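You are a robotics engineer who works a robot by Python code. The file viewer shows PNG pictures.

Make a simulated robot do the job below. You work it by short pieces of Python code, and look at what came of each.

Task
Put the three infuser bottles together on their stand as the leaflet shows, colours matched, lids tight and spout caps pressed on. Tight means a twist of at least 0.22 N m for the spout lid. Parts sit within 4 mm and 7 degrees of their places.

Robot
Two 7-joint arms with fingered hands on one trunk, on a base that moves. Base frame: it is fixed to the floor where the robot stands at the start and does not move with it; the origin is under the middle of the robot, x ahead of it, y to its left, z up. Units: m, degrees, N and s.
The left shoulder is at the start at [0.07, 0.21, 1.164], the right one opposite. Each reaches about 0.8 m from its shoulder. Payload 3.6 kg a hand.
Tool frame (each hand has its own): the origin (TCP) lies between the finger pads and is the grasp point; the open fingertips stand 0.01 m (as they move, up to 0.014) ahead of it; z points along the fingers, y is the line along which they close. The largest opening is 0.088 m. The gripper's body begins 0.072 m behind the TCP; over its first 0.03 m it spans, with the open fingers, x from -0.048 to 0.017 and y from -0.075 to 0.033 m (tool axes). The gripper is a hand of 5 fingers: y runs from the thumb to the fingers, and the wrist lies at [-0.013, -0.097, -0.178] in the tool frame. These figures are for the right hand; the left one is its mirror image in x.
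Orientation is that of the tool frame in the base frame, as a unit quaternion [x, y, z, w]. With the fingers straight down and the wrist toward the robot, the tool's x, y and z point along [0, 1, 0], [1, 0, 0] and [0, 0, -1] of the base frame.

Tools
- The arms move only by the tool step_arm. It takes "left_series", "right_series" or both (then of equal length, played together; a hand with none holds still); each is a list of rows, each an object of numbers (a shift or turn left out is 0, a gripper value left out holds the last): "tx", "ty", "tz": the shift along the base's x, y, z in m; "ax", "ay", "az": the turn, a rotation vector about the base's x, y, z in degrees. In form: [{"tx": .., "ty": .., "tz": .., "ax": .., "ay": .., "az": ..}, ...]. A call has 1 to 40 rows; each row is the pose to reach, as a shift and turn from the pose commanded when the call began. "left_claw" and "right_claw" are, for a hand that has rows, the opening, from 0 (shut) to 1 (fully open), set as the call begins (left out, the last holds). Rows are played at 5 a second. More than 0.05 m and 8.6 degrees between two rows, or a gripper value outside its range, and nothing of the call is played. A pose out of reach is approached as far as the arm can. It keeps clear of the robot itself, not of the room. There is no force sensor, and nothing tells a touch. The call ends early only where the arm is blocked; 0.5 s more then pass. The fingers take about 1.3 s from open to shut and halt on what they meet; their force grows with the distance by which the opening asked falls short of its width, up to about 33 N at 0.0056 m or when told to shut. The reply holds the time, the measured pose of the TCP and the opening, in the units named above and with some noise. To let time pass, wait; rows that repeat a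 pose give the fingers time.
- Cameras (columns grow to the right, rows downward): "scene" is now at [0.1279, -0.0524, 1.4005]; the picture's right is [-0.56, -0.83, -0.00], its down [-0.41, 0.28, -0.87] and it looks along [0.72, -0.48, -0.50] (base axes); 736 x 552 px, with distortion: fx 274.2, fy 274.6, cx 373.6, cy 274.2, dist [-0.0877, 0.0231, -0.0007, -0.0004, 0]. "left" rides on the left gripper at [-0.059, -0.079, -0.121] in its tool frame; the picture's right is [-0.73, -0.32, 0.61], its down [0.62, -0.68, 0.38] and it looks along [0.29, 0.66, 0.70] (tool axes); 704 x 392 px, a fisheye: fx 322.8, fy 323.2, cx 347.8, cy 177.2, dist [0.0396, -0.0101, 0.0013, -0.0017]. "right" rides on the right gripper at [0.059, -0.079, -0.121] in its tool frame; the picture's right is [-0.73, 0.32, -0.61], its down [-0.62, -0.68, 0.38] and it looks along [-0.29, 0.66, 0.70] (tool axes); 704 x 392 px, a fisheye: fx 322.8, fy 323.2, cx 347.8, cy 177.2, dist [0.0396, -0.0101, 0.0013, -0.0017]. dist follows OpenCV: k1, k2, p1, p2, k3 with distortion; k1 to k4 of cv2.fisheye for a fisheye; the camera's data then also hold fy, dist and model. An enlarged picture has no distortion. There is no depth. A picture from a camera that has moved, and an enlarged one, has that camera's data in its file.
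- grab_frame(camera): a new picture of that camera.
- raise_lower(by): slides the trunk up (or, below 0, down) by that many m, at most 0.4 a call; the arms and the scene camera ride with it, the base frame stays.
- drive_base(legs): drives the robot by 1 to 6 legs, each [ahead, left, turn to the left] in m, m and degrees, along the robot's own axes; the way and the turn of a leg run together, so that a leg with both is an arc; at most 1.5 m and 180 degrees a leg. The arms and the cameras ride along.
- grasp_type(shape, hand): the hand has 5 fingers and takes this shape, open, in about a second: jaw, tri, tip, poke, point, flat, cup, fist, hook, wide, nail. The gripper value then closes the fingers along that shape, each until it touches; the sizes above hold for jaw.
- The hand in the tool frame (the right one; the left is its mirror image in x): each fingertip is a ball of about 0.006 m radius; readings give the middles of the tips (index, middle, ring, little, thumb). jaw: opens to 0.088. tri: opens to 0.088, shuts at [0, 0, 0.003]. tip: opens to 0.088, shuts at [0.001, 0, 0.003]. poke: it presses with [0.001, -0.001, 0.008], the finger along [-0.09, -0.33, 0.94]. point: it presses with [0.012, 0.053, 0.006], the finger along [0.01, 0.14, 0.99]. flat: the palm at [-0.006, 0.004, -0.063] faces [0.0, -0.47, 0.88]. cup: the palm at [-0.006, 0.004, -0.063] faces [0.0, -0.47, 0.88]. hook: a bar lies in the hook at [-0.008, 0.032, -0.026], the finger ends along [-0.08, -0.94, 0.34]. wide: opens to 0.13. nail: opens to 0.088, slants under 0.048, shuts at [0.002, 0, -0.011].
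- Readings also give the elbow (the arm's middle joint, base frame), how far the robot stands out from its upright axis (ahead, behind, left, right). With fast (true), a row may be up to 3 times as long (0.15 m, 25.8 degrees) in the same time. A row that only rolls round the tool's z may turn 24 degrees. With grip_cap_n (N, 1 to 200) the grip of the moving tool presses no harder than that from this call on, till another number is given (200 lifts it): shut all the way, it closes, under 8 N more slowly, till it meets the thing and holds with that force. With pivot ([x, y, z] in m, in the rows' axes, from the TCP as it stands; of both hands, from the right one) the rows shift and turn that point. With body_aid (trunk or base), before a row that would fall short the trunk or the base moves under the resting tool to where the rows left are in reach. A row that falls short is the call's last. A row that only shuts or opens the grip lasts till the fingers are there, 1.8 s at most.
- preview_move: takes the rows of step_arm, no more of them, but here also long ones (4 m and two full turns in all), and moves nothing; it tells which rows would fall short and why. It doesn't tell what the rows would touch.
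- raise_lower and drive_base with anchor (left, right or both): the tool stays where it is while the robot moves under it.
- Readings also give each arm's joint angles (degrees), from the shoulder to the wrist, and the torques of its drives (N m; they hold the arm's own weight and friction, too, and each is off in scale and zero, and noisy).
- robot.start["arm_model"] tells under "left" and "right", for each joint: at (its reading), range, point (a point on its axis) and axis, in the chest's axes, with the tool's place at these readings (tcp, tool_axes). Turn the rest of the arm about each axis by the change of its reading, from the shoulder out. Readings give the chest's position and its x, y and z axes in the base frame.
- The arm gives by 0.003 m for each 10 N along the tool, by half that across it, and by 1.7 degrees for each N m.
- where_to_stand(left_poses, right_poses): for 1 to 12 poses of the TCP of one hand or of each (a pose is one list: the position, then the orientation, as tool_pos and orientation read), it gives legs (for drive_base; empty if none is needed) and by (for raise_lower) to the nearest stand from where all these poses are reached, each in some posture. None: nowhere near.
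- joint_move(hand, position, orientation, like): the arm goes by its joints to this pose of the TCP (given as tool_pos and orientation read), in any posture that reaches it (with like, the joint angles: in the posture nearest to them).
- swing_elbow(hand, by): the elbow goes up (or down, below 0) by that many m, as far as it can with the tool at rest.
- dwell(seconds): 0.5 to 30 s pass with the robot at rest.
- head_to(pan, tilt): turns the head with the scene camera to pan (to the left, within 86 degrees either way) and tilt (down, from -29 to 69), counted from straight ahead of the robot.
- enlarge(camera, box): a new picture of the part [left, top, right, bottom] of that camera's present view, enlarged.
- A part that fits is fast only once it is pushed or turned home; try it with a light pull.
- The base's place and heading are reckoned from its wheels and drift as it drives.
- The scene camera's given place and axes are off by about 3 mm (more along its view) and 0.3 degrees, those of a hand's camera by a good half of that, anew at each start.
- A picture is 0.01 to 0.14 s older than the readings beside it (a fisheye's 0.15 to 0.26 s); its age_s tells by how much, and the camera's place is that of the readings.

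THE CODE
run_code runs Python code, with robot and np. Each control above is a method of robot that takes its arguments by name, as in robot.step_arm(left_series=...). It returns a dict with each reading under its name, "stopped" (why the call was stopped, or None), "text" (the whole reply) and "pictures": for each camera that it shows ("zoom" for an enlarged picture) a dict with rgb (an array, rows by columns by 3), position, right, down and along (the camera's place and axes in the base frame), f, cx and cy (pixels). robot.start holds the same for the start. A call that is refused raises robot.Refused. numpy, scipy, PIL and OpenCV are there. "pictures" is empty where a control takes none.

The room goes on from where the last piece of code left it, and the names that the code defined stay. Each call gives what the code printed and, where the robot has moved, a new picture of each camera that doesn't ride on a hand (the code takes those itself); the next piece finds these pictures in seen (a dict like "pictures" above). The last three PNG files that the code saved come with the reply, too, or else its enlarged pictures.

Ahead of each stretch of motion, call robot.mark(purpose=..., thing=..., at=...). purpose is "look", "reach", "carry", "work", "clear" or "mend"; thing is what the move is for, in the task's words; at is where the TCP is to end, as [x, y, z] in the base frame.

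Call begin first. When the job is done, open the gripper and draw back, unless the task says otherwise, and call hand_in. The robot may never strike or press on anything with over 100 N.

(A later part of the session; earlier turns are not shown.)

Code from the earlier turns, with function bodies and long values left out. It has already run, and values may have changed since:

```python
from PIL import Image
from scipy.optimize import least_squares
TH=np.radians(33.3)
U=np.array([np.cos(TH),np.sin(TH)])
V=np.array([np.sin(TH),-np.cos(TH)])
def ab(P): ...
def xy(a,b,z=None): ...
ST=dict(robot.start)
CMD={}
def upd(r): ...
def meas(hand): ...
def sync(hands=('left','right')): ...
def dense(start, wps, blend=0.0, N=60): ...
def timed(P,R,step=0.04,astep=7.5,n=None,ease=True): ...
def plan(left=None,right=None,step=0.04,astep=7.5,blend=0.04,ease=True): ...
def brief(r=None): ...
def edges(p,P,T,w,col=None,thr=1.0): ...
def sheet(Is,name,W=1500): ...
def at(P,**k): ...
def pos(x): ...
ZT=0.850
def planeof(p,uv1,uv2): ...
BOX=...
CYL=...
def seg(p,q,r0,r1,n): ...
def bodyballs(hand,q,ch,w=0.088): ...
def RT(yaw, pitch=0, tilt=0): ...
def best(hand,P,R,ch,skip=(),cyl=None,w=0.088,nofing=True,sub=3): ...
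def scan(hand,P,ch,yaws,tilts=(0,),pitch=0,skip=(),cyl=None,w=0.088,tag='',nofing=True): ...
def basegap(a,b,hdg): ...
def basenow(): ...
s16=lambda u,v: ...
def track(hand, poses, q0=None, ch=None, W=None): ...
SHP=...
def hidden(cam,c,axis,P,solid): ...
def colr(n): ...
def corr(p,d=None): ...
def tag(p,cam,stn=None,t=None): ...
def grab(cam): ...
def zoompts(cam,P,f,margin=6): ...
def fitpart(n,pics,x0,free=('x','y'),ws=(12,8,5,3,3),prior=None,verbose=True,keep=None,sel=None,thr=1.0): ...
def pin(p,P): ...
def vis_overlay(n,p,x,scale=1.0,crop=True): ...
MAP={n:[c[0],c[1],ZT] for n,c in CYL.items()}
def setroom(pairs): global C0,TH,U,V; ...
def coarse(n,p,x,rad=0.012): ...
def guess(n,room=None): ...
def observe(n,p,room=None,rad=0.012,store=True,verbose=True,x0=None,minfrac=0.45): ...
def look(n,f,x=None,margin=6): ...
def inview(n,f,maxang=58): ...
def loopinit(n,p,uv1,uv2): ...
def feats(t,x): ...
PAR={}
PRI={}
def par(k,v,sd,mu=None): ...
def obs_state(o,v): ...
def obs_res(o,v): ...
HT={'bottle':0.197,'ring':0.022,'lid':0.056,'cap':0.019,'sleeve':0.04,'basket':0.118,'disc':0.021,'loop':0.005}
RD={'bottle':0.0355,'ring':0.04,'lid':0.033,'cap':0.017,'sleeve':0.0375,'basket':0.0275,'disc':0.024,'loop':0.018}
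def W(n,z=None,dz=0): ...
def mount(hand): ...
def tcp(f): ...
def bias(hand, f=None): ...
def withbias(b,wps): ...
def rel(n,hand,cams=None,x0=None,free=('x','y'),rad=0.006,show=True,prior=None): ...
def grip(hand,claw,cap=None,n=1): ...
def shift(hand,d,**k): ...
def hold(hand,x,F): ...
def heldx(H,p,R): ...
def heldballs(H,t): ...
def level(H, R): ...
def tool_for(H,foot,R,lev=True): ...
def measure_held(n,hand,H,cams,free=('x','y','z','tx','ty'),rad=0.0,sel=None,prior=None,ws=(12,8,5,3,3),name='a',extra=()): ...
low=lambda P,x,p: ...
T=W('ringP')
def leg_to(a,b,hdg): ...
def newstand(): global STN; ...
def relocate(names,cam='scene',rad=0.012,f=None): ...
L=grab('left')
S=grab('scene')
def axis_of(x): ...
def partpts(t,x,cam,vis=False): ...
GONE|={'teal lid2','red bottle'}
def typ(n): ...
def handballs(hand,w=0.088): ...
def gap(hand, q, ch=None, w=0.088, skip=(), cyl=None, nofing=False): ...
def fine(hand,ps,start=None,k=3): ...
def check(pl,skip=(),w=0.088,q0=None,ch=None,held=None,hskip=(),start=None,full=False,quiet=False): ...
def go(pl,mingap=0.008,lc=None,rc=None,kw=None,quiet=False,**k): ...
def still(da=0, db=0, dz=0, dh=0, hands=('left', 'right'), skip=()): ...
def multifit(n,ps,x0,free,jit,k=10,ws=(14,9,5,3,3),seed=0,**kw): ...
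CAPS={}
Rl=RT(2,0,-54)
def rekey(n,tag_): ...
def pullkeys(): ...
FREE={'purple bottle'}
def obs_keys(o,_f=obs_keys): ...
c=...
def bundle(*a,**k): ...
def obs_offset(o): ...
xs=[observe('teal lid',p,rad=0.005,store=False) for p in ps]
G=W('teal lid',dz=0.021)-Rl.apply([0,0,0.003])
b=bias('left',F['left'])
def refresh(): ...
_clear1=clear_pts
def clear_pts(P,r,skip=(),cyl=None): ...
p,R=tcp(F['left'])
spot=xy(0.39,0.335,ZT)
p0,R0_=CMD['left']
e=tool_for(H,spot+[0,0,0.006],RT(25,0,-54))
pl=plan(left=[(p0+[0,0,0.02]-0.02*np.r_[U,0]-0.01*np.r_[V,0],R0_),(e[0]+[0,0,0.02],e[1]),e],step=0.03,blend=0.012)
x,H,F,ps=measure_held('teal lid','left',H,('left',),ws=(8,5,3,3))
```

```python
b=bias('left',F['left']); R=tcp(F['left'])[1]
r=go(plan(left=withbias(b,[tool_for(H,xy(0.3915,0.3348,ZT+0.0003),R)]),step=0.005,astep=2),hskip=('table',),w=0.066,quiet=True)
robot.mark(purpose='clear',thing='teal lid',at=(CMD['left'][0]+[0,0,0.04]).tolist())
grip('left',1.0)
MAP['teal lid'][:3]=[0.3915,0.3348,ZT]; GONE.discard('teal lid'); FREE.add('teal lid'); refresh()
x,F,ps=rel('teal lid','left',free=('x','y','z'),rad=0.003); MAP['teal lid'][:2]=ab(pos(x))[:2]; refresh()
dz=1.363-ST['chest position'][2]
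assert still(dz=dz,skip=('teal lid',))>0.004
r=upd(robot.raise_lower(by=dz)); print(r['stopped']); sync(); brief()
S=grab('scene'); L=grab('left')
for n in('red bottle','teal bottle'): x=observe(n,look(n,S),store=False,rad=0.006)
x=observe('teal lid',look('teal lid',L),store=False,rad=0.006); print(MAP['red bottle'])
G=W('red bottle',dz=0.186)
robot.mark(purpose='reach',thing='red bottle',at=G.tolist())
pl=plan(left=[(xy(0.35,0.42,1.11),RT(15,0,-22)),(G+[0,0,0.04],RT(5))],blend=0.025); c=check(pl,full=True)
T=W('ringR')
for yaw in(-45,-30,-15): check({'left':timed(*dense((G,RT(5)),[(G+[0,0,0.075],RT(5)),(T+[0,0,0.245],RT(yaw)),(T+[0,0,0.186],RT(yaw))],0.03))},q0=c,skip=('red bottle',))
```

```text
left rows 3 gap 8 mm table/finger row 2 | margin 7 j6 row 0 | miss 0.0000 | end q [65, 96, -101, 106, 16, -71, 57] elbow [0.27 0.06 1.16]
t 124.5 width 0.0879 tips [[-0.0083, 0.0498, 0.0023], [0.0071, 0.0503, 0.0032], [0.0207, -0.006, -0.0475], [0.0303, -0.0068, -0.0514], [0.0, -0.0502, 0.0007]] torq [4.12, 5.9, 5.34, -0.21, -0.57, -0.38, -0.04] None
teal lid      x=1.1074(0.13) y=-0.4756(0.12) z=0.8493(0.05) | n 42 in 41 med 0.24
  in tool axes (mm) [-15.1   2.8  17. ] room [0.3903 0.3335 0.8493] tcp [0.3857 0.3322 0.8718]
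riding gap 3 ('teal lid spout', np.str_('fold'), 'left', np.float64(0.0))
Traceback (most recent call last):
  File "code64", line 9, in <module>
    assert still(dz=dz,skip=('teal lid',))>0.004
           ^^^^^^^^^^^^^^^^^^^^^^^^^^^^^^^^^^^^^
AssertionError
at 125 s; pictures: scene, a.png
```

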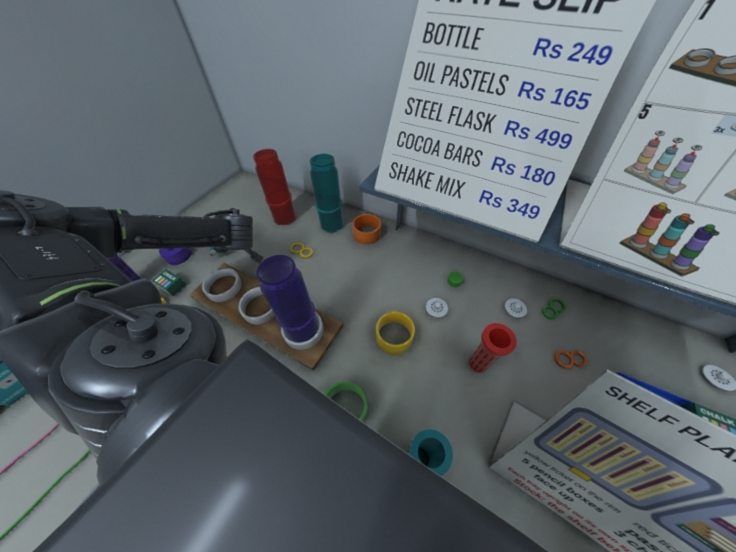

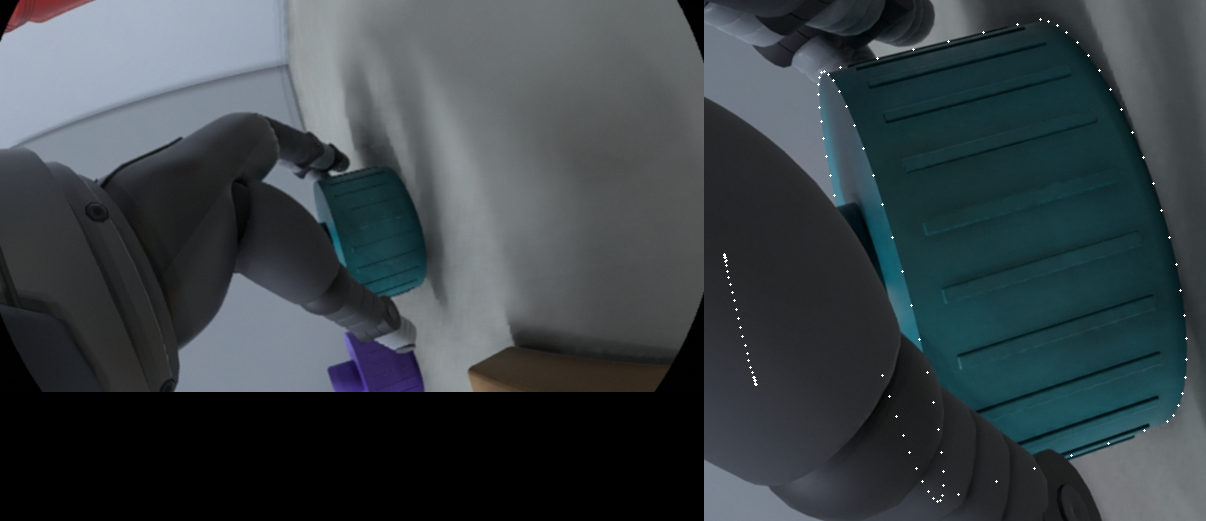

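```python
r=upd(robot.raise_lower(by=dz)); print(r['stopped']); sync(); brief()
S=grab('scene'); L=grab('left')
for n in('red bottle','teal bottle'): x=observe(n,look(n,S),store=False,rad=0.006)
x=observe('teal lid',look('teal lid',L),store=False,rad=0.006); print(MAP['red bottle'])
G=W('red bottle',dz=0.186)
pl=plan(left=[(xy(0.35,0.42,1.11),RT(15,0,-22)),(G+[0,0,0.04],RT(5))],blend=0.025); c=check(pl,full=True)
T=W('ringR')
for yaw in(-45,-30,-15): check({'left':timed(*dense((G,RT(5)),[(G+[0,0,0.075],RT(5)),(T+[0,0,0.245],RT(yaw)),(T+[0,0,0.186],RT(yaw))],0.03))},q0=c,skip=('red bottle',))
```

```text
None
t 127.4 stopped=None
 left p [ 1.1042 -0.4768  1.068 ] err(mm) [0. 0. 0.] aerr [0. 0. 0.] w 0.0879 q [69, 97, -105, 106, 16, -71, 57] elb [ 0.85 -0.32  1.36]
 right p [ 0.1802 -1.0548  1.3668] err(mm) [0. 0. 0.] aerr [0. 0. 0.] w 0.0875 q [47, 116, -25, 118, 108, -67, 17] elb [-0.06 -0.76  1.47]
red bottle     scene [0.3059 0.4954 0.8489] n 103 in 100 med 0.22  
teal bottle    scene [0.1659 0.5333 0.8503] n 105 in 99 med 0.20  
teal lid       left  [0.3914 0.3317 0.8534] n 113 in 83 med 0.31  
[np.float64(0.30437794887116165), np.float64(0.4944914988735703), np.float64(0.8503042256670732)]
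left rows 9 gap 26 mm red bottle neck/finger row 7 | margin 11 j6 row 0 | miss 0.0001 | end q [76, 85, -96, 75, 93, -34, 1] elbow [0.26 0.12 1.35]
    [71, 97, -103, 105, 19, -68, 54] 89 red bottle neck/finger
    [73, 98, -101, 104, 25, -63, 50] 80 red bottle neck/finger
    [75, 98, -98, 103, 33, -57, 44] 72 red bottle neck/finger
    [77, 98, -96, 100, 42, -52, 38] 62 red bottle neck/finger
    [78, 96, -95, 96, 52, -48, 32] 53 red bottle neck/finger
    [78, 93, -95, 90, 62, -42, 25] 39 red bottle neck/finger
    [77, 89, -95, 84, 75, -38, 15] 30 red bottle neck/finger
    [77, 86, -96, 78, 87, -35, 6] 26 red bottle neck/finger
    [76, 85, -96, 75, 93, -34, 1] 28 red bottle neck/thumb
left rows 11 gap 37 mm red bottle neck/fold row 0 | margin 21 j2 row 8 | miss 0.0001 | end q [90, 124, -114, 103, 125, -53, -81] elbow [ 0.24 -0.08  1.35]
left rows 11 gap 37 mm red bottle neck/fold row 0 | margin 17 j2 row 8 | miss 0.0001 | end q [90, 128, -115, 109, 118, -43, -65] elbow [ 0.23 -0.1   1.35]
left rows 11 gap 37 mm red bottle neck/fold row 0 | margin 14 j2 row 8 | miss 0.0001 | end q [86, 131, -115, 115, 107, -33, -43] elbow [ 0.23 -0.12  1.36]
at 127 s; pictures: scene, 387_zoom.png, 388_zoom.png, 389_zoom.png
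```

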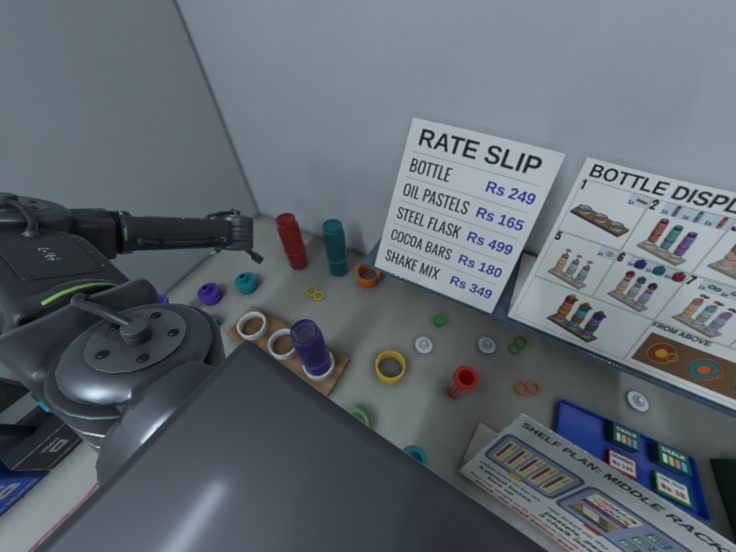

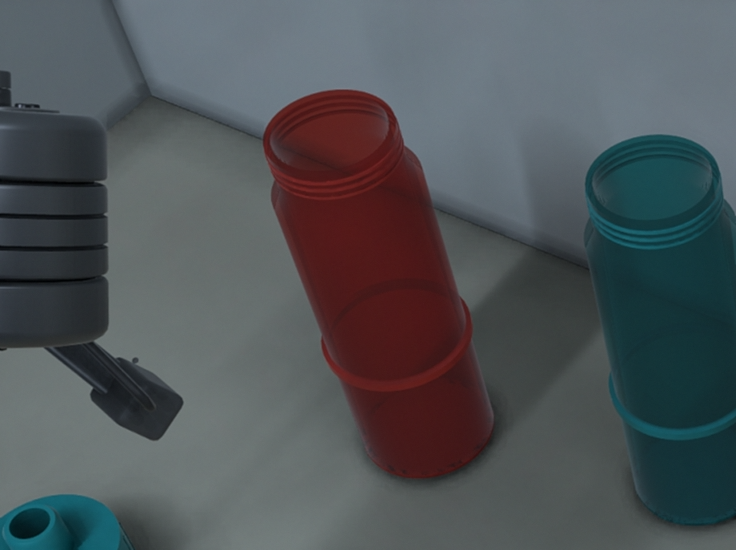

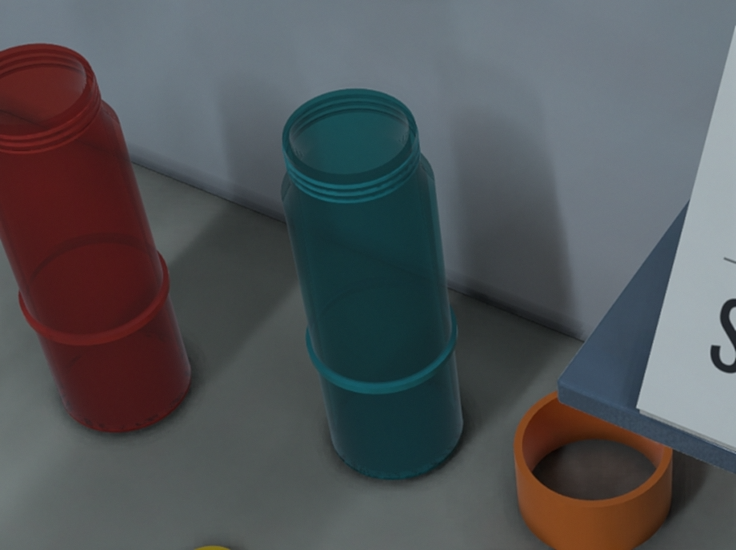

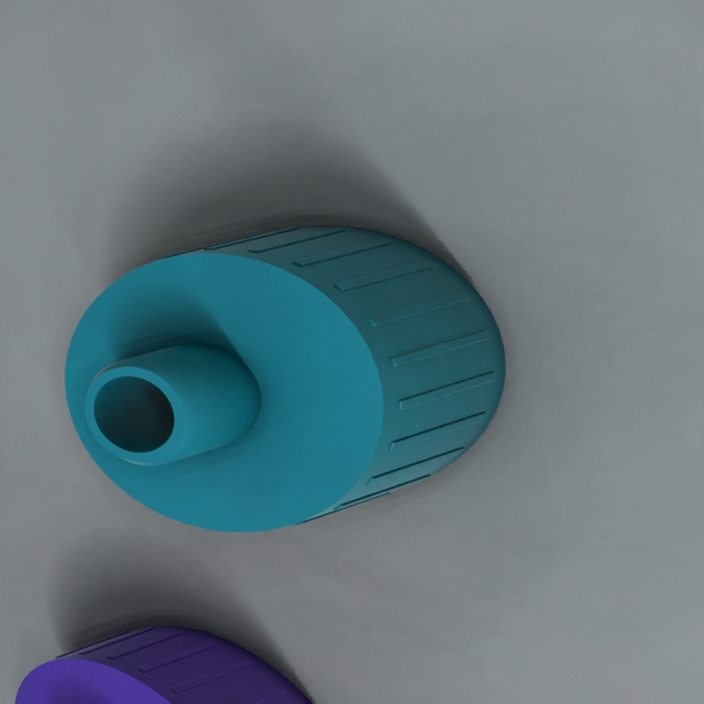

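```python
def locate(n,hand,cams=None,rad=0.005,tol=0.005,free=('x','y','z'),zsd=0.0005,sel=None,show=True,name='a',minin=25,ws=(8,5,3,3),x0=None):
    cams=cams or (hand,); F={c:grab(c) for c in set(tuple(cams)+(hand,))}; g=x0 or guess(n); ps=[look(n,F[c],g) for c in cams]
    x=coarse(n,ps[0],g,rad) if rad else g; fr=list(free)+(['yaw'] if typ(n)=='loop' else [])
    x=fitpart(n,ps,x,fr,ws=ws,prior={'z':zsd,'yaw':1},sel=sel,verbose=False); p,R=tcp(F[hand]); d=pos(x)-pos(g)
    print('%s at'%n,ab(pos(x)),'off map (mm)',np.round(d*1000,1),'in tool axes',np.round(R.inv().apply(pos(x)-p)*1000,1),'in %d/%d med %.2f'%(x['_in'],x['_n'],x['_med']),('yaw %.1f'%np.degrees(x['yaw']-TH)) if 'yaw' in x else '')
    if show: sheet([Image.fromarray(F[hand]['rgb'])]+[vis_overlay(n,q,x) for q in ps],name)
    assert x['_in']>=minin and x['_in']>=0.4*x['_n'] and np.linalg.norm(d[:2])<tol,'not where expected'
    return x,F,ps
def pick_bottle(n,yaw):
    x,F,ps=locate(n,'left',('left','scene')); b=bias('left',F['left']); G=pos(x)+[0,0,0.187]; R=RT(yaw)
    go(plan(left=withbias(b,[(G+[0,0,0.02],R),(G,R)]),step=0.016,blend=0.005),skip=(n,),quiet=True)
    x,F,ps=locate(n,'left',sel=low,x0=x,rad=0.002,tol=0.003); p,R=tcp(F['left']); assert np.linalg.norm((pos(x)-p)[:2])<0.003
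    grip('left',0,14); GONE.add(n); FREE.add(n); refresh(); return hold('left',x,F)
def carry_bottle(n,H,ring,yaw,via=None):
    T=W(ring); p0,R0_=CMD['left']; e=tool_for(H,T+[0,0,0.031],RT(yaw))
    robot.mark(purpose='carry',thing=n,at=(T+[0,0,0.186]).tolist())
    wp=[(p0+[0,0,0.07],R0_)]+(via or [])+[(e[0]+[0,0,0.02],e[1]),e]
    go(plan(left=wp,blend=0.025,step=0.035),held={'left':heldballs(H,'bottle')},hskip=('table',),w=0.055,mingap=0.007)
    x,H,F,ps=measure_held(n,'left',H,('left','scene'),sel=low,prior={'z':0.001}); return x,H,F,ps
robot.mark(purpose='reach',thing='red bottle',at=G.tolist())
go(pl)
H=pick_bottle('red bottle',5)
x,H,F,ps=carry_bottle('red bottle',H,'ringR',-30)
for c in('left','scene'):
    xr=fitpart('ringR',[look('ringR',F[c])],guess('ringR'),ws=(5,3,3)); print(c,ab(pos(xr)),MAP['ringR'])
```

```text
left rows 9 gap 26 mm red bottle neck/finger row 7 | margin 11 j6 row 0 | miss 0.0001 | end q [76, 85, -96, 75, 93, -34, 1] elbow [0.26 0.12 1.35]
t 129.6 stopped=None
 left p [ 1.1254 -0.6565  1.0785] err(mm) [-1.7  0.6  2.2] aerr [0.1 0.1 0.1] w 0.0879 q [74, 85, -92, 76, 92, -35, 2] elb [ 0.88 -0.37  1.35]
 right p [ 0.1809 -1.0557  1.3671] err(mm) [ 0.7 -0.9  0.3] aerr [-0.1  0.1  0. ] w 0.0875 q [47, 116, -25, 118, 108, -67, 17] elb [-0.06 -0.76  1.47]
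red bottle at [0.3006 0.4912 0.8568] off map (mm) [-5.   0.6  6.5] in tool axes [ -3.7  -2.1 220.6] in 90/133 med 0.70 
Traceback (most recent call last):
  File "code66", line 23, in <module>
    H=pick_bottle('red bottle',5)
  File "code66", line 11, in pick_bottle
    x,F,ps=locate(n,'left',('left','scene')); b=bias('left',F['left']); G=pos(x)+[0,0,0.187]; R=RT(yaw)
           ~~~~~~^^^^^^^^^^^^^^^^^^^^^^^^^^^
  File "code66", line 8, in locate
    assert x['_in']>=minin and x['_in']>=0.4*x['_n'] and np.linalg.norm(d[:2])<tol,'not where expected'
           ^^^^^^^^^^^^^^^^^^^^^^^^^^^^^^^^^^^^^^^^^^^^^^^^^^^^^^^^^^^^^^^^^^^^^^^
AssertionError: not where expected
at 130 s; pictures: scene, a.png
```

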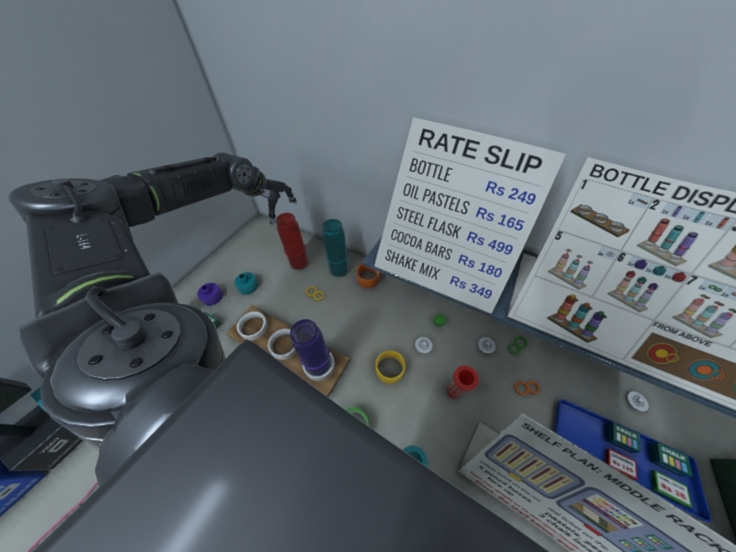

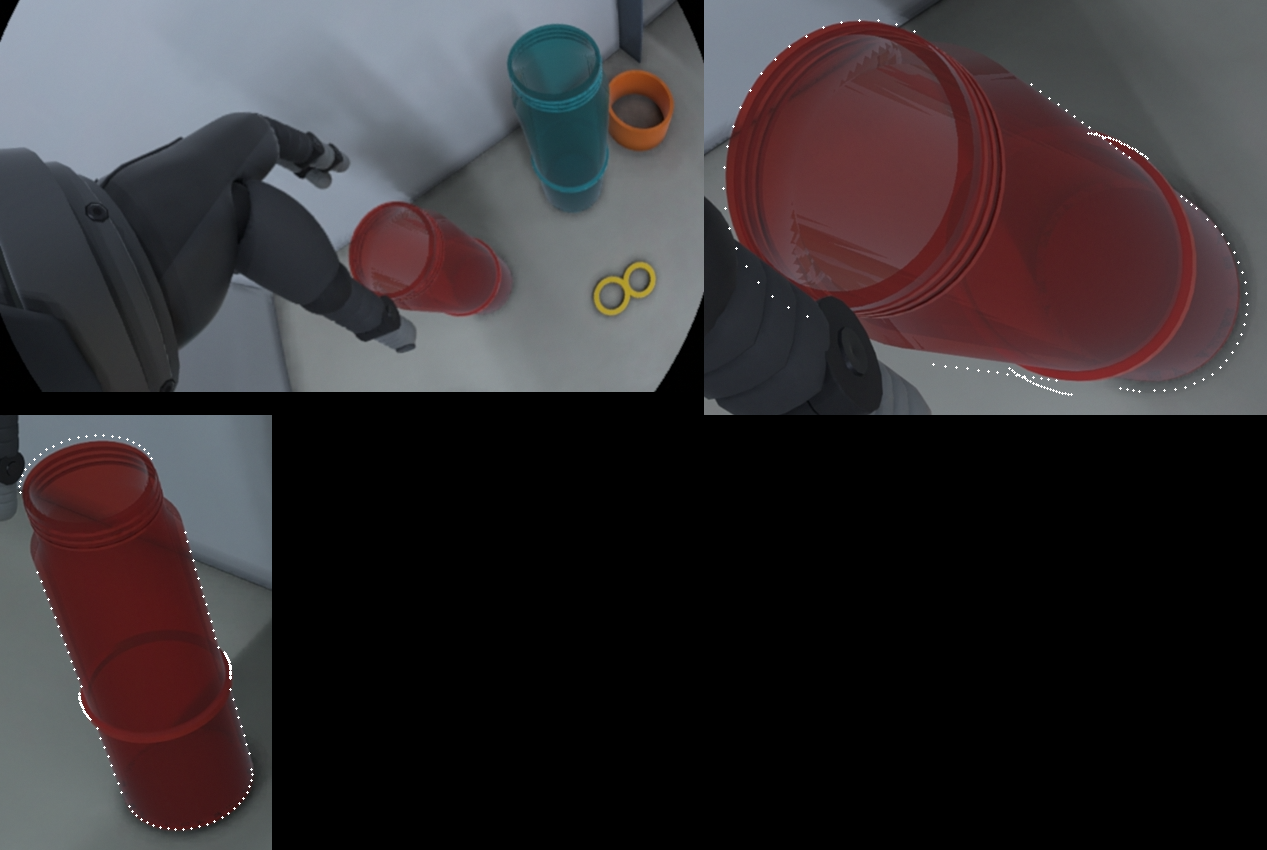

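```python
def fitpart(n,pics,x0,free=('x','y'),ws=(12,8,5,3,3),prior=None,verbose=True,keep=None,sel=None,thr=1.0,mu=None):
    t=typ(n); x=dict(SHP[t]); x.update(x0); x0={**x,**(mu or {})}; col=colr(n); free=list(free)
    for w in ws:
        E=[]; fs=max(0.6,w/5)
        for p in pics:
            P,T,v=partpts(t,x,p['position'],True); e,nr,ok=edges(p,P,T,w,col,thr); ok&=v&(((P-p['position'])@p['along'])>0.02)
            if sel: ok&=sel(P,x,p)
            E.append((e,nr,ok))
        def raw(v):
            y=dict(x); y.update({k:v[i]/1000 for i,k in enumerate(free)})
            return np.concatenate([(((pin(p,partpts(t,y,p['position'])[0])-e)*nr).sum(1))[ok] for p,(e,nr,ok) in zip(pics,E)]),np.array([(y[k]-x0[k])/((prior or {}).get(k,0.2)) for k in free])
        def res(v):
            r,pr=raw(v); return np.r_[np.sign(r)*fs*np.sqrt(np.log1p((r/fs)**2)),pr*2]
        s=least_squares(res,[x[k]*1000 for k in free],max_nfev=25)
        x.update({k:s.x[i]/1000 for i,k in enumerate(free)})
    r=raw(s.x)[0]; x['_n']=len(r); x['_med']=float(np.median(np.abs(r))) if len(r) else 9; x['_in']=int((np.abs(r)<1).sum()); x['_E']=E
    try: sd=np.sqrt(np.diag(np.linalg.inv(s.jac.T@s.jac)))*0.7
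    except Exception: sd=np.zeros(len(free))
    x['_sd']=dict(zip(free,sd))
    if verbose: print('%-13s'%n,' '.join('%s=%.4f(%.2f)'%(k,x[k],sd[i]) for i,k in enumerate(free)),'| n %d in %d med %.2f'%(x['_n'],x['_in'],x['_med']))
    return x
_feats1=feats
def feats(t,x):
    if t=='bottle': return [('c',x['r']-0.0008,0.0005,'near'),('s',x['r'],0.004,x['r'],0.06,8),('s',x['r'],0.078,x['r'],x['h']-0.034,14),('c',x['rn'],x['h'],(115,245)),('c',x['rb'],x['hb'],'near'),('c',x['ri'],x['h'],'all')],[(0,x['r']-0.001,0.001,x['h']-0.03),(x['ri']+0.0003,x['rn']-0.0003,0,x['h']-0.0005)]
    return _feats1(t,x)
SHP['bottle']=dict(r=0.0324,rn=0.0266,h=0.1975,rb=0.0355,hb=0.069,ri=0.0235)
for k,v in SHP['bottle'].items(): PAR[('s','bottle',k)]=v; PRI[('s','bottle',k)]=(v,0.002)
F={c:grab(c) for c in('left','scene')}; ps=[look('red bottle',F[c]) for c in F]; pt=[look('teal bottle',F[c]) for c in F]
xs=[fitpart(n,pp,guess(n),('x','y','r','rn','h','rb','hb','ri'),ws=(8,5,4,3,3),prior=dict(r=.0003,rn=.001,h=.001,rb=.0005,hb=.003,ri=.001)) for n,pp in(('red bottle',ps),('teal bottle',pt))]
print(ab(pos(xs[0])),ab(pos(xs[1])))
sheet([vis_overlay('red bottle',p,xs[0],1.2) for p in ps]+[vis_overlay('teal bottle',p,xs[1]) for p in pt],'a')
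```

```text
red bottle    x=1.1271(0.10) y=-0.6569(0.05) r=0.0326(0.06) rn=0.0274(0.09) h=0.1976(0.14) rb=0.0354(0.12) hb=0.0701(0.21) ri=0.0235(0.06) | n 182 in 127 med 0.54
teal bottle   x=1.0345(0.05) y=-0.7672(0.06) r=0.0324(0.07) rn=0.0279(0.08) h=0.1973(0.08) rb=0.0353(0.13) hb=0.0705(0.24) ri=0.0247(0.05) | n 185 in 143 med 0.33
[0.3045 0.4944 0.8503] [0.1659 0.5334 0.8504]
at 130 s; pictures: a.png
```

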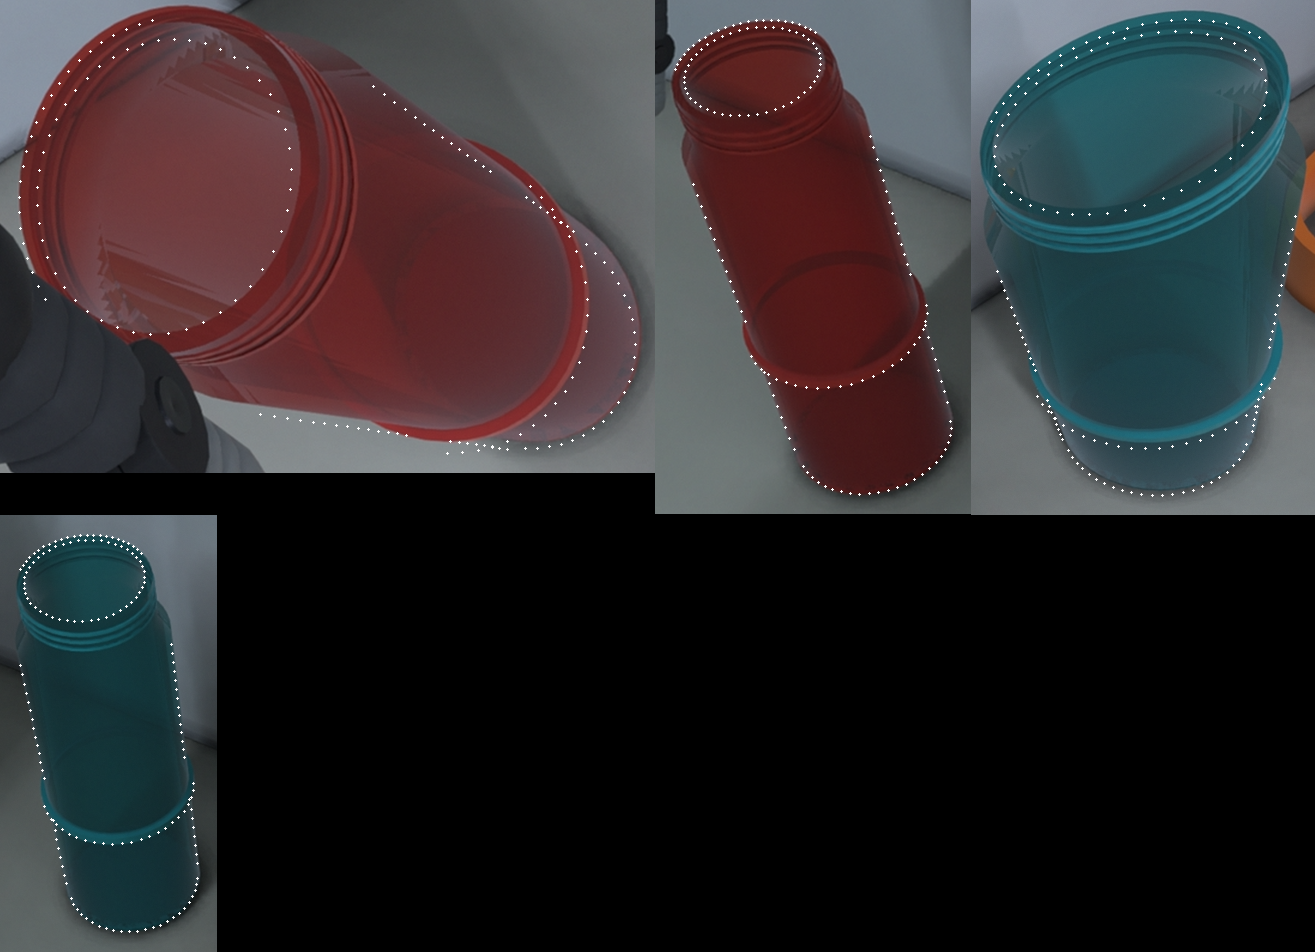

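```python
def left_off(F,ns,cam='left'):
    for n in ns:
        p=look(n,F[cam]); x=coarse(n,p,guess(n),0.005); x=fitpart(n,[p],x,('x','y','z'),ws=(8,5,3,3),prior={'z':0.002},verbose=False); print(' ',n,np.round((pos(x)-W(n))*1000,1),x['_in'],x['_n'],'age',p.get('age_s'))
SHP['bottle'].update(rn=0.0276,hb=0.0703,ri=0.0243)
left_off(F,['red bottle','teal bottle','yellow loop']); print(tcp(F['left'])[0],CMD['left'][0])
upd(robot.dwell(seconds=0.5))
F2={'left':grab('left')}; left_off(F2,['red bottle','teal bottle','yellow loop']); print(tcp(F2['left'])[0],meas('left')[0])
```

```text
red bottle [-0.1 -2.1 -0. ] 55 95 age 0.229
  teal bottle [-0.4 -2.3  0.6] 55 82 age 0.229
  yellow loop [-0.3 -2.5  0.9] 133 143 age 0.229
[ 1.1267 -0.6567  1.0775] [ 1.1271 -0.6571  1.0763]
  red bottle [0.6 0.2 0.1] 47 70 age 0.238
  teal bottle [0.3 0.5 0.3] 56 87 age 0.238
  yellow loop [ 1.1  0.6 -0.2] 138 145 age 0.238
[ 1.1266 -0.657   1.0773] [ 1.1253 -0.6567  1.0784]
at 130 s; pictures: scene, 409_zoom.png, 410_zoom.png, 411_zoom.png
```

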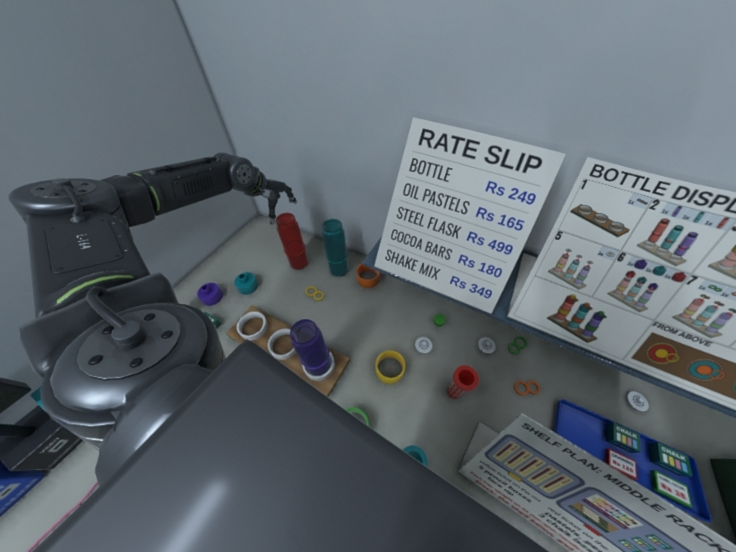

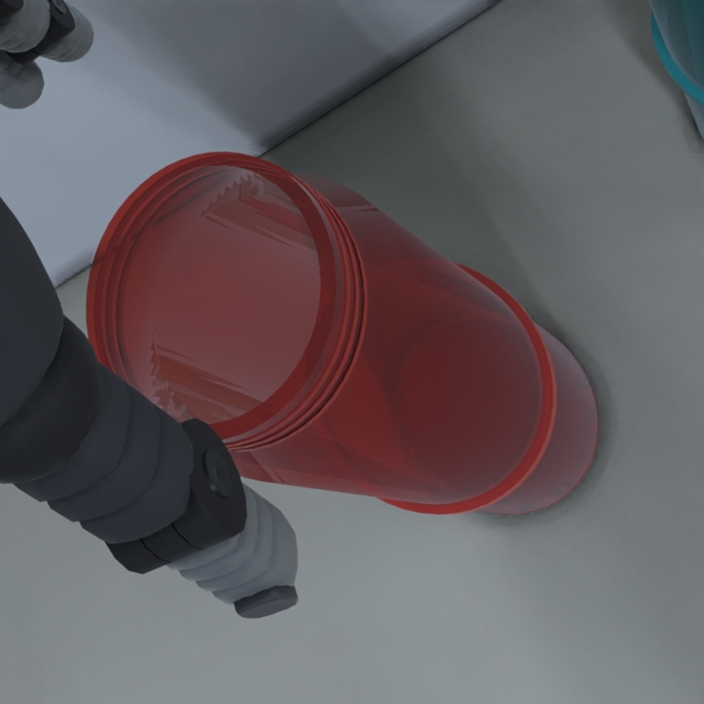

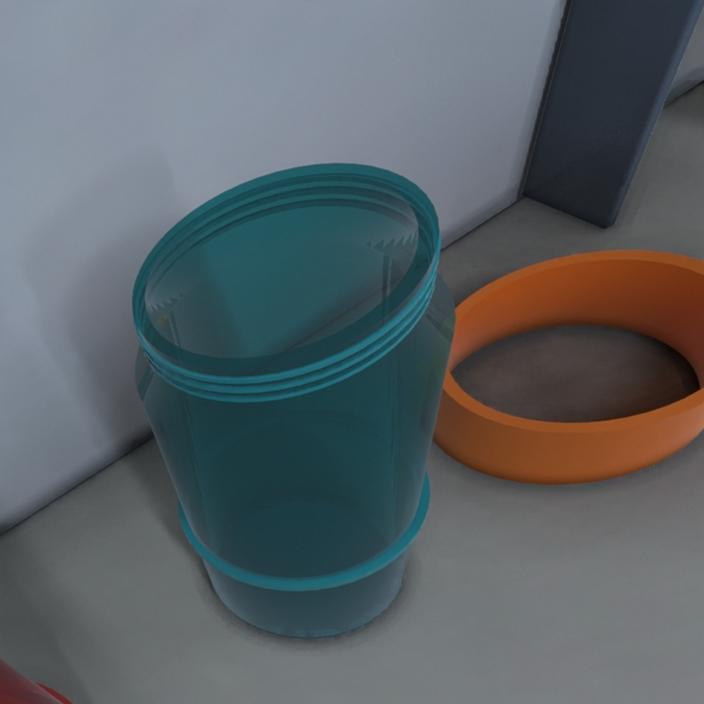

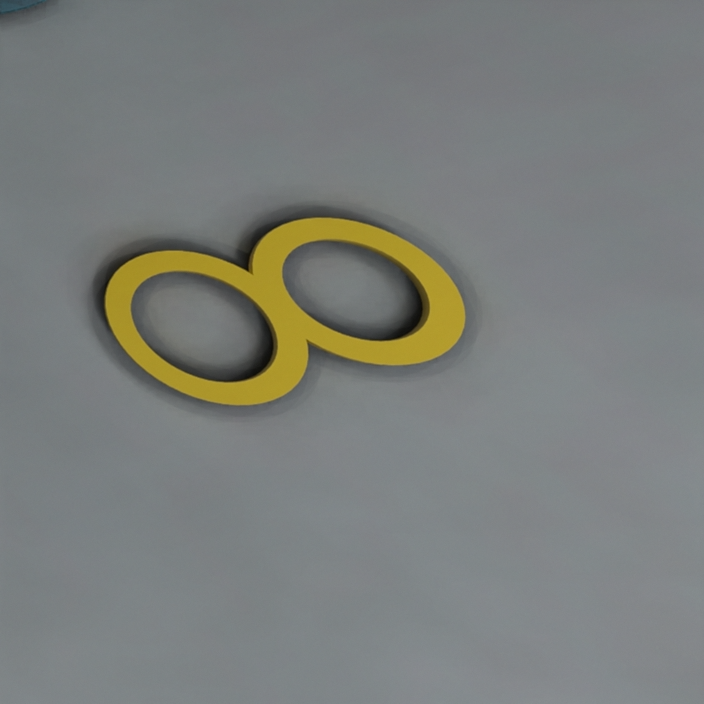

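```python
for t in(19.9,27.3):
    for i in range(6): PRI[('n','left',t,i)]=(0,0.003 if i<3 else 0.004)
for n in('red bottle','teal bottle','yellow loop','orange sleeve'): observe(n,look(n,F2['left']),rad=0.003)
SD=bundle(5,{0:4,2:3},verbose=False); print({k:round(v*1000,2) for k,v in SHP['bottle'].items()})
def settle(): upd(robot.dwell(seconds=0.5))
def pick_bottle(n,yaw):
    x,F,ps=locate(n,'left',('left','scene')); b=bias('left',F['left']); G=pos(x)+[0,0,0.187]; R=RT(yaw)
    go(plan(left=withbias(b,[(G+[0,0,0.02],R),(G,R)]),step=0.016,blend=0.005),skip=(n,),quiet=True)
    x,F,ps=locate(n,'left',('scene',),x0=x,rad=0.002,tol=0.003); p,R=tcp(F['left']); assert np.linalg.norm((pos(x)-p)[:2])<0.003
    grip('left',0,14); GONE.add(n); FREE.add(n); refresh(); return hold('left',x,F)
def carry_bottle(n,H,ring,yaw,via=None):
    T=W(ring); p0,R0_=CMD['left']; e=tool_for(H,T+[0,0,0.031],RT(yaw))
    robot.mark(purpose='carry',thing=n,at=(T+[0,0,0.186]).tolist())
    wp=[(p0+[0,0,0.07],R0_)]+(via or [])+[(e[0]+[0,0,0.02],e[1]),e]
    go(plan(left=wp,blend=0.025,step=0.035),held={'left':heldballs(H,'bottle')},hskip=('table',),w=0.055,mingap=0.007); settle()
    x,H,F,ps=measure_held(n,'left',H,('left','scene'),prior={'z':0.001}); return x,H,F,ps
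H=pick_bottle('red bottle',5)
x,H,F,ps=carry_bottle('red bottle',H,'ringR',-30)
for c in('left','scene'):
    xr=fitpart('ringR',[look('ringR',F[c])],guess('ringR'),ws=(5,3,3)); print(c,ab(pos(xr)),MAP['ringR'])
```

```text
red bottle     left  [0.305  0.4947 0.8504] n 71 in 45 med 0.46  
teal bottle    left  [0.1663 0.5333 0.8506] n 88 in 53 med 0.55  
yellow loop    left  [0.1959 0.414  0.8501] n 145 in 134 med 0.21  yaw -185.3
orange sleeve  left  [0.0601 0.5443 0.85  ] n 87 in 70 med 0.32  
scene mm [-0.28 -0.76 -1.54] deg [ 0.031 -0.052  0.144] sd [0.58 0.55 0.68 0.02 0.04 0.04]
left mm [ 0.56 -0.42 -1.1 ] deg [0.052 0.141 0.101] sd [0.5  0.61 0.76 0.05 0.05 0.05]
right mm [-0.39 -0.49  2.5 ] deg [-0.017 -0.046 -0.03 ] sd [0.59 0.69 0.76 0.05 0.05 0.05]
ZT 0.8499 (0.75) stand 0.0176 base (np.float64(-0.2443), np.float64(-0.0431), np.float64(-5.06))
{'r': np.float64(32.56), 'rn': np.float64(28.29), 'h': np.float64(197.08), 'rb': np.float64(35.14), 'hb': np.float64(70.03), 'ri': np.float64(24.59)}
red bottle at [0.3046 0.4945 0.8496] off map (mm) [ 0.2  0.3 -0.3] in tool axes [  0.5   1.6 227.8] in 186/228 med 0.45 
left rows 3 gap 16 mm red bottle neck/fold row 2 | margin 48 j6 row 0 | miss 0.0000 | end q [69, 82, -95, 72, 97, -28, -2] elbow [0.25 0.14 1.33]
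red bottle at [0.3044 0.4944 0.8496] off map (mm) [-0.2 -0.   0. ] in tool axes [  0.6  -0.5 188.1] in 99/109 med 0.35 
t 133.3 width 0.0482 tips [[-0.0077, 0.0309, 0.0029], [0.0088, 0.0306, 0.0028], [0.021, -0.0057, -0.0491], [0.0296, -0.0067, -0.0544], [-0.0004, -0.0298, 0.0024]] torq [8.65, 5.18, 6.29, -1.17, 0.05, 0.52, 0.0] None
left rows 12 gap 74 mm wallB/finger row 0 | margin 17 j2 row 10 | miss 0.0001 | end q [84, 130, -107, 111, 121, -45, -63] elbow [ 0.23 -0.11  1.37] | held gap 9 ringR row 11
t 136.3 stopped=None
 left p [ 0.937  -0.4585  1.0893] err(mm) [-1.1  1.8  2.7] aerr [ 0.1  0.2 -0. ] w 0.0464 q [88, 131, -108, 111, 118, -48, -62] elb [ 0.72 -0.2   1.37]
 right p [ 0.181  -1.0541  1.3666] err(mm) [ 0.8  0.7 -0.2] aerr [-0.1  0.1  0. ] w 0.0875 q [47, 116, -26, 119, 107, -66, 17] elb [-0.06 -0.76  1.47]
red bottle    x=0.9382(0.11) y=-0.4584(0.10) z=0.9022(0.09) tx=-0.0065(0.61) ty=-0.0026(0.64) | n 173 in 100 med 0.78
  held: foot in tool axes [  1.3   0.1 185.9] tilt deg (tool x,y) [-0.68  0.05] | room [0.2598 0.2236 0.9022] lean [-0.37 -0.15]
ringR         x=0.9377(0.03) y=-0.4601(0.02) | n 78 in 77 med 0.25
left [0.2584 0.2248 0.8675] [np.float64(0.25933149719745413), np.float64(0.22505566716071182), np.float64(0.8674746137954078)]
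ringR         x=0.9386(0.06) y=-0.4597(0.04) | n 67 in 59 med 0.28
scene [0.2594 0.225  0.8675] [np.float64(0.25933149719745413), np.float64(0.22505566716071182), np.float64(0.8674746137954078)]
at 137 s; pictures: scene, a.png
```

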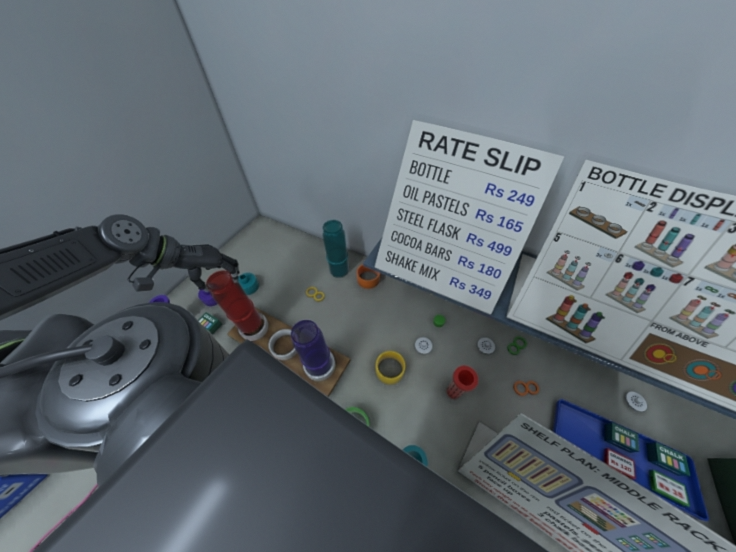

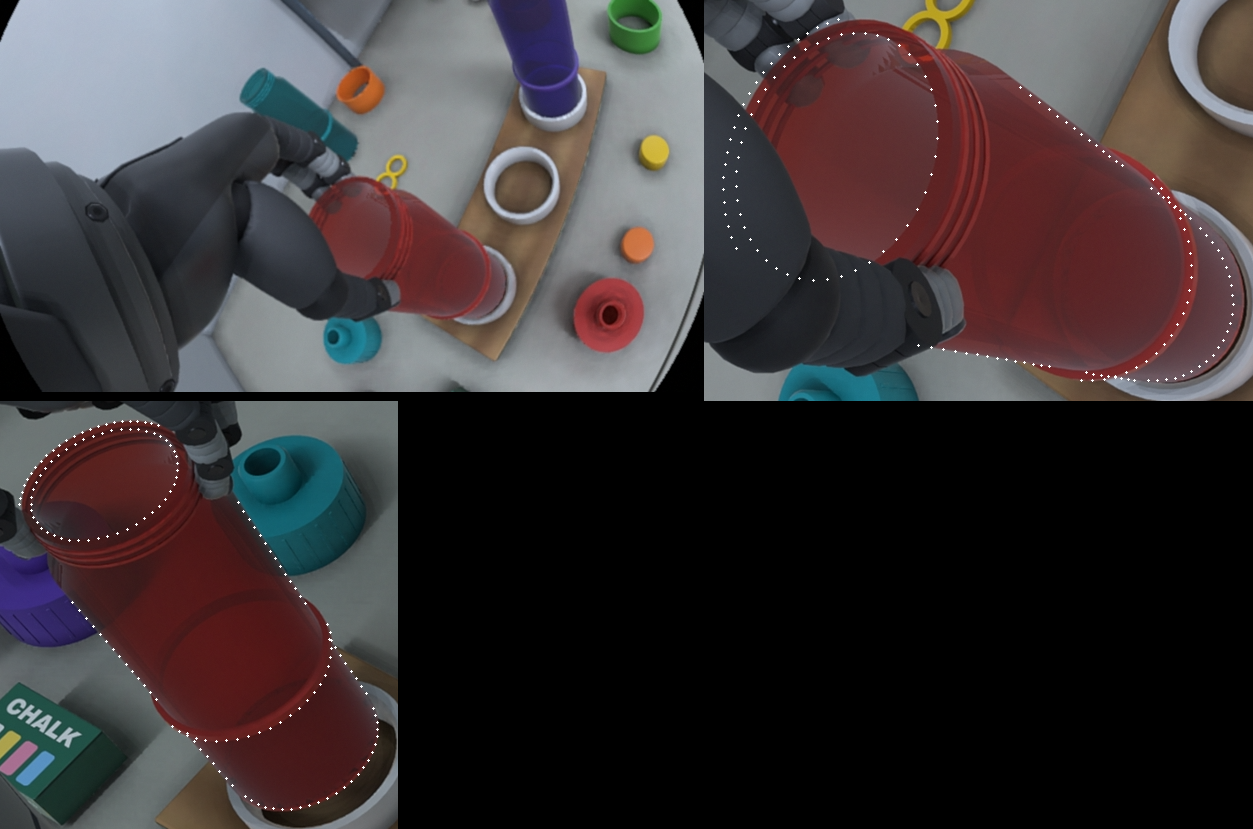

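```python
def lower_bottle(n,H,F,ring):
    b=bias('left',F['left']); T=W(ring); R=tcp(F['left'])[1]
    go(plan(left=withbias(b,[tool_for(H,T+[0,0,0.024],R),tool_for(H,T+[0,0,0.0003],R)]),step=0.009,blend=0),w=0.055,quiet=True)
    f=grab('left'); print('pushed back by',np.round((b[0]-bias('left',f)[0])*1000,1),ST['left_joint torques'])
    assert (b[0]-bias('left',f)[0])[2]<0.004
    robot.mark(purpose='clear',thing=n,at=(CMD['left'][0]+[0,0,0.05]).tolist())
    grip('left',0.92); MAP[n][:3]=MAP[ring][:3]; GONE.discard(n); refresh()
    x,F,ps=locate(n,'left',('left','scene'),sel=lambda P,x,p:P[:,2]>0.9,rad=0.002,zsd=0.002); MAP[n][:2]=ab(pos(x))[:2]; refresh()
H['c'][2]=0.187
lower_bottle('red bottle',H,F,'ringR')
G=W('teal bottle',dz=0.187); p0,R0_=CMD['left']
pl=plan(left=[(p0+[0,0,0.05],R0_),(xy(0.19,0.45,1.105),RT(-5)),(G+[0,0,0.04],RT(0))],blend=0.02); c=check(pl,skip=('red bottle',))
T=W('ringT')
for yaw in(-60,-45,-30): check({'left':timed(*dense((G,RT(0)),[(G+[0,0,0.075],RT(0)),(T+[0,0,0.245],RT(yaw)),(T+[0,0,0.186],RT(yaw))],0.03))},q0=c,skip=('teal bottle',))
```

```text
left rows 6 gap 154 mm ringR/thumb row 5 | margin 17 j2 row 0 | miss 0.0001 | end q [90, 128, -116, 108, 118, -43, -65] elbow [ 0.23 -0.1   1.35]
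pushed back by [ 0.1 -1.   0.8] [-3.75, -0.2, 6.2, 0.59, 0.37, 0.33, -0.03]
t 140.8 width 0.0785 tips [[-0.0072, 0.0464, 0.0027], [0.0079, 0.0467, 0.0026], [0.0208, -0.0058, -0.0458], [0.0304, -0.0067, -0.0527], [0.0001, -0.0468, 0.0015]] torq [-3.5, 0.27, 6.41, 0.6, 0.36, 0.15, -0.02] None
red bottle at [0.2592 0.2242 0.868 ] off map (mm) [-0.6  0.6  0.5] in tool axes [ -1.2  -1.  187.4] in 68/158 med 1.21 
left rows 11 gap 24 mm wallB/finger row 10 | margin 18 j2 row 0 | miss 0.0001 | end q [76, 76, -93, 90, 68, -39, 30] elbow [0.24 0.16 1.34]
left rows 13 gap 24 mm wallB/finger row 0 | margin 18 j4 row 10 | miss 0.0001 | end q [82, 121, -114, 123, 117, -44, -76] elbow [ 0.25 -0.07  1.37]
left rows 12 gap 23 mm wallB/finger row 0 | margin 13 j4 row 9 | miss 0.0001 | end q [81, 125, -115, 127, 109, -35, -60] elbow [ 0.24 -0.09  1.38]
left rows 12 gap 23 mm wallB/finger row 0 | margin 9 j4 row 9 | miss 0.0001 | end q [75, 126, -115, 132, 94, -23, -35] elbow [ 0.24 -0.09  1.4 ]
at 141 s; pictures: scene, a.png
```

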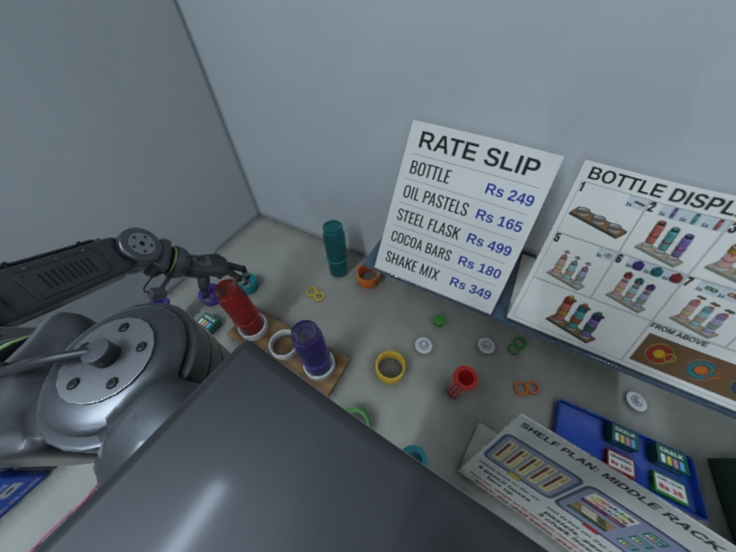

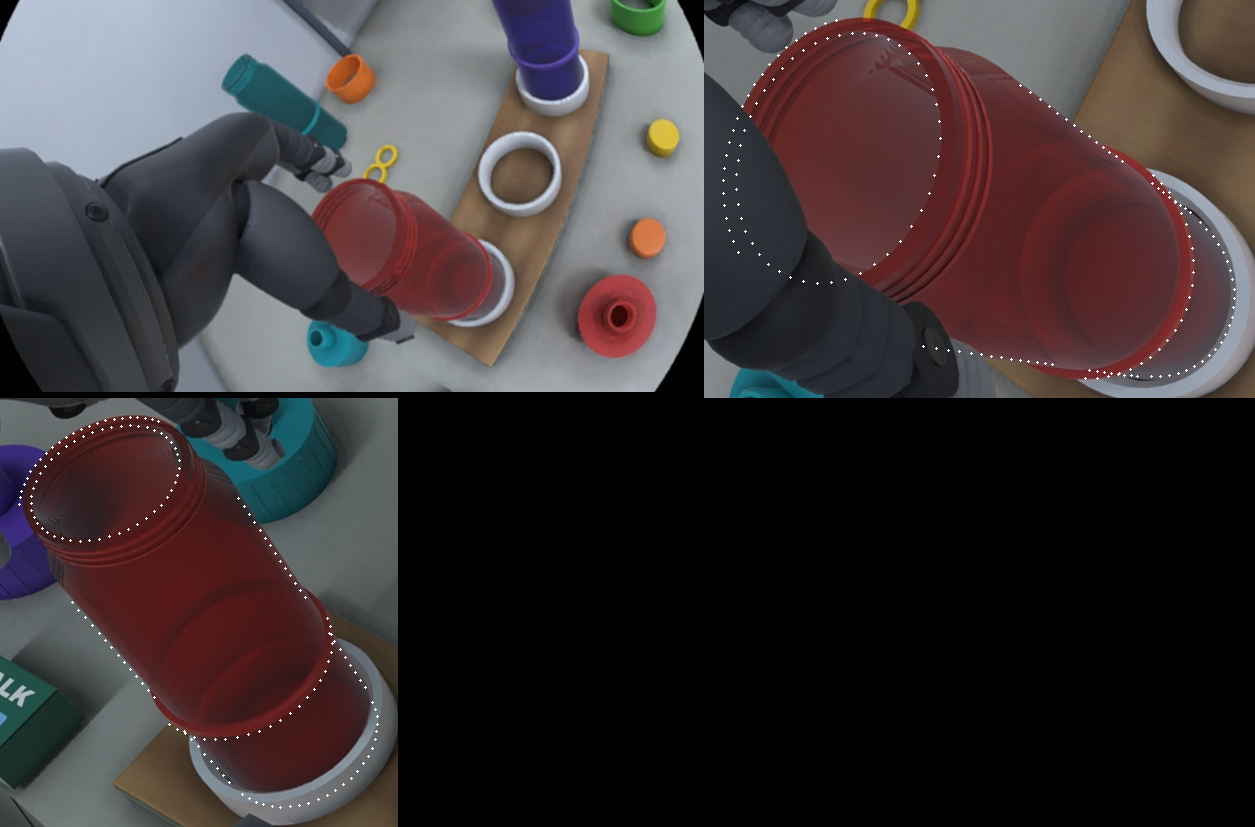

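```python
robot.mark(purpose='reach',thing='teal bottle',at=G.tolist())
go(pl,skip=('red bottle',),lc=0.92,w=0.08); settle()
H=pick_bottle('teal bottle',0); cz=H['c'][2]
x,H,F,ps=carry_bottle('teal bottle',H,'ringT',-45)
for c in('left','scene'):
    xr=fitpart('ringT',[look('ringT',F[c])],guess('ringT'),ws=(5,3,3)); print(c,ab(pos(xr)),MAP['ringT'])
print(cz)
```

```text
left rows 11 gap 25 mm teal bottle neck/finger row 10 | margin 18 j2 row 0 | miss 0.0001 | end q [76, 76, -93, 90, 68, -39, 30] elbow [0.24 0.16 1.34]
t 143.6 stopped=None
 left p [ 1.0346 -0.7655  1.0776] err(mm) [-0.3  2.   0.6] aerr [ 0.1  0.1 -0.1] w 0.0785 q [71, 77, -87, 90, 68, -40, 29] elb [ 0.89 -0.42  1.34]
 right p [ 0.1789 -1.0547  1.3669] err(mm) [-1.3  0.1  0.1] aerr [0. 0. 0.] w 0.0875 q [47, 116, -26, 119, 108, -66, 17] elb [-0.06 -0.76  1.47]
teal bottle at [0.164  0.5329 0.8501] off map (mm) [-1.9 -0.5  0.2] in tool axes [ -0.6   1.4 226.9] in 89/202 med 1.21 
left rows 3 gap 17 mm teal bottle neck/fold row 2 | margin 42 j6 row 0 | miss 0.0000 | end q [67, 74, -89, 87, 64, -35, 33] elbow [0.24 0.17 1.32]
teal bottle at [0.1658 0.5334 0.85  ] off map (mm) [ 1.7  0.6 -0.1] in tool axes [  2.4  -2.5 188.3] in 87/96 med 0.37 
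Traceback (most recent call last):
  File "code71", line 4, in <module>
    H=pick_bottle('teal bottle',0); cz=H['c'][2]
  File "code69", line 10, in pick_bottle
    x,F,ps=locate(n,'left',('scene',),x0=x,rad=0.002,tol=0.003); p,R=tcp(F['left']); assert np.linalg.norm((pos(x)-p)[:2])<0.003
                                                                                            ^^^^^^^^^^^^^^^^^^^^^^^^^^^^^^^^^^^^
AssertionError
at 146 s; pictures: scene, a.png
```

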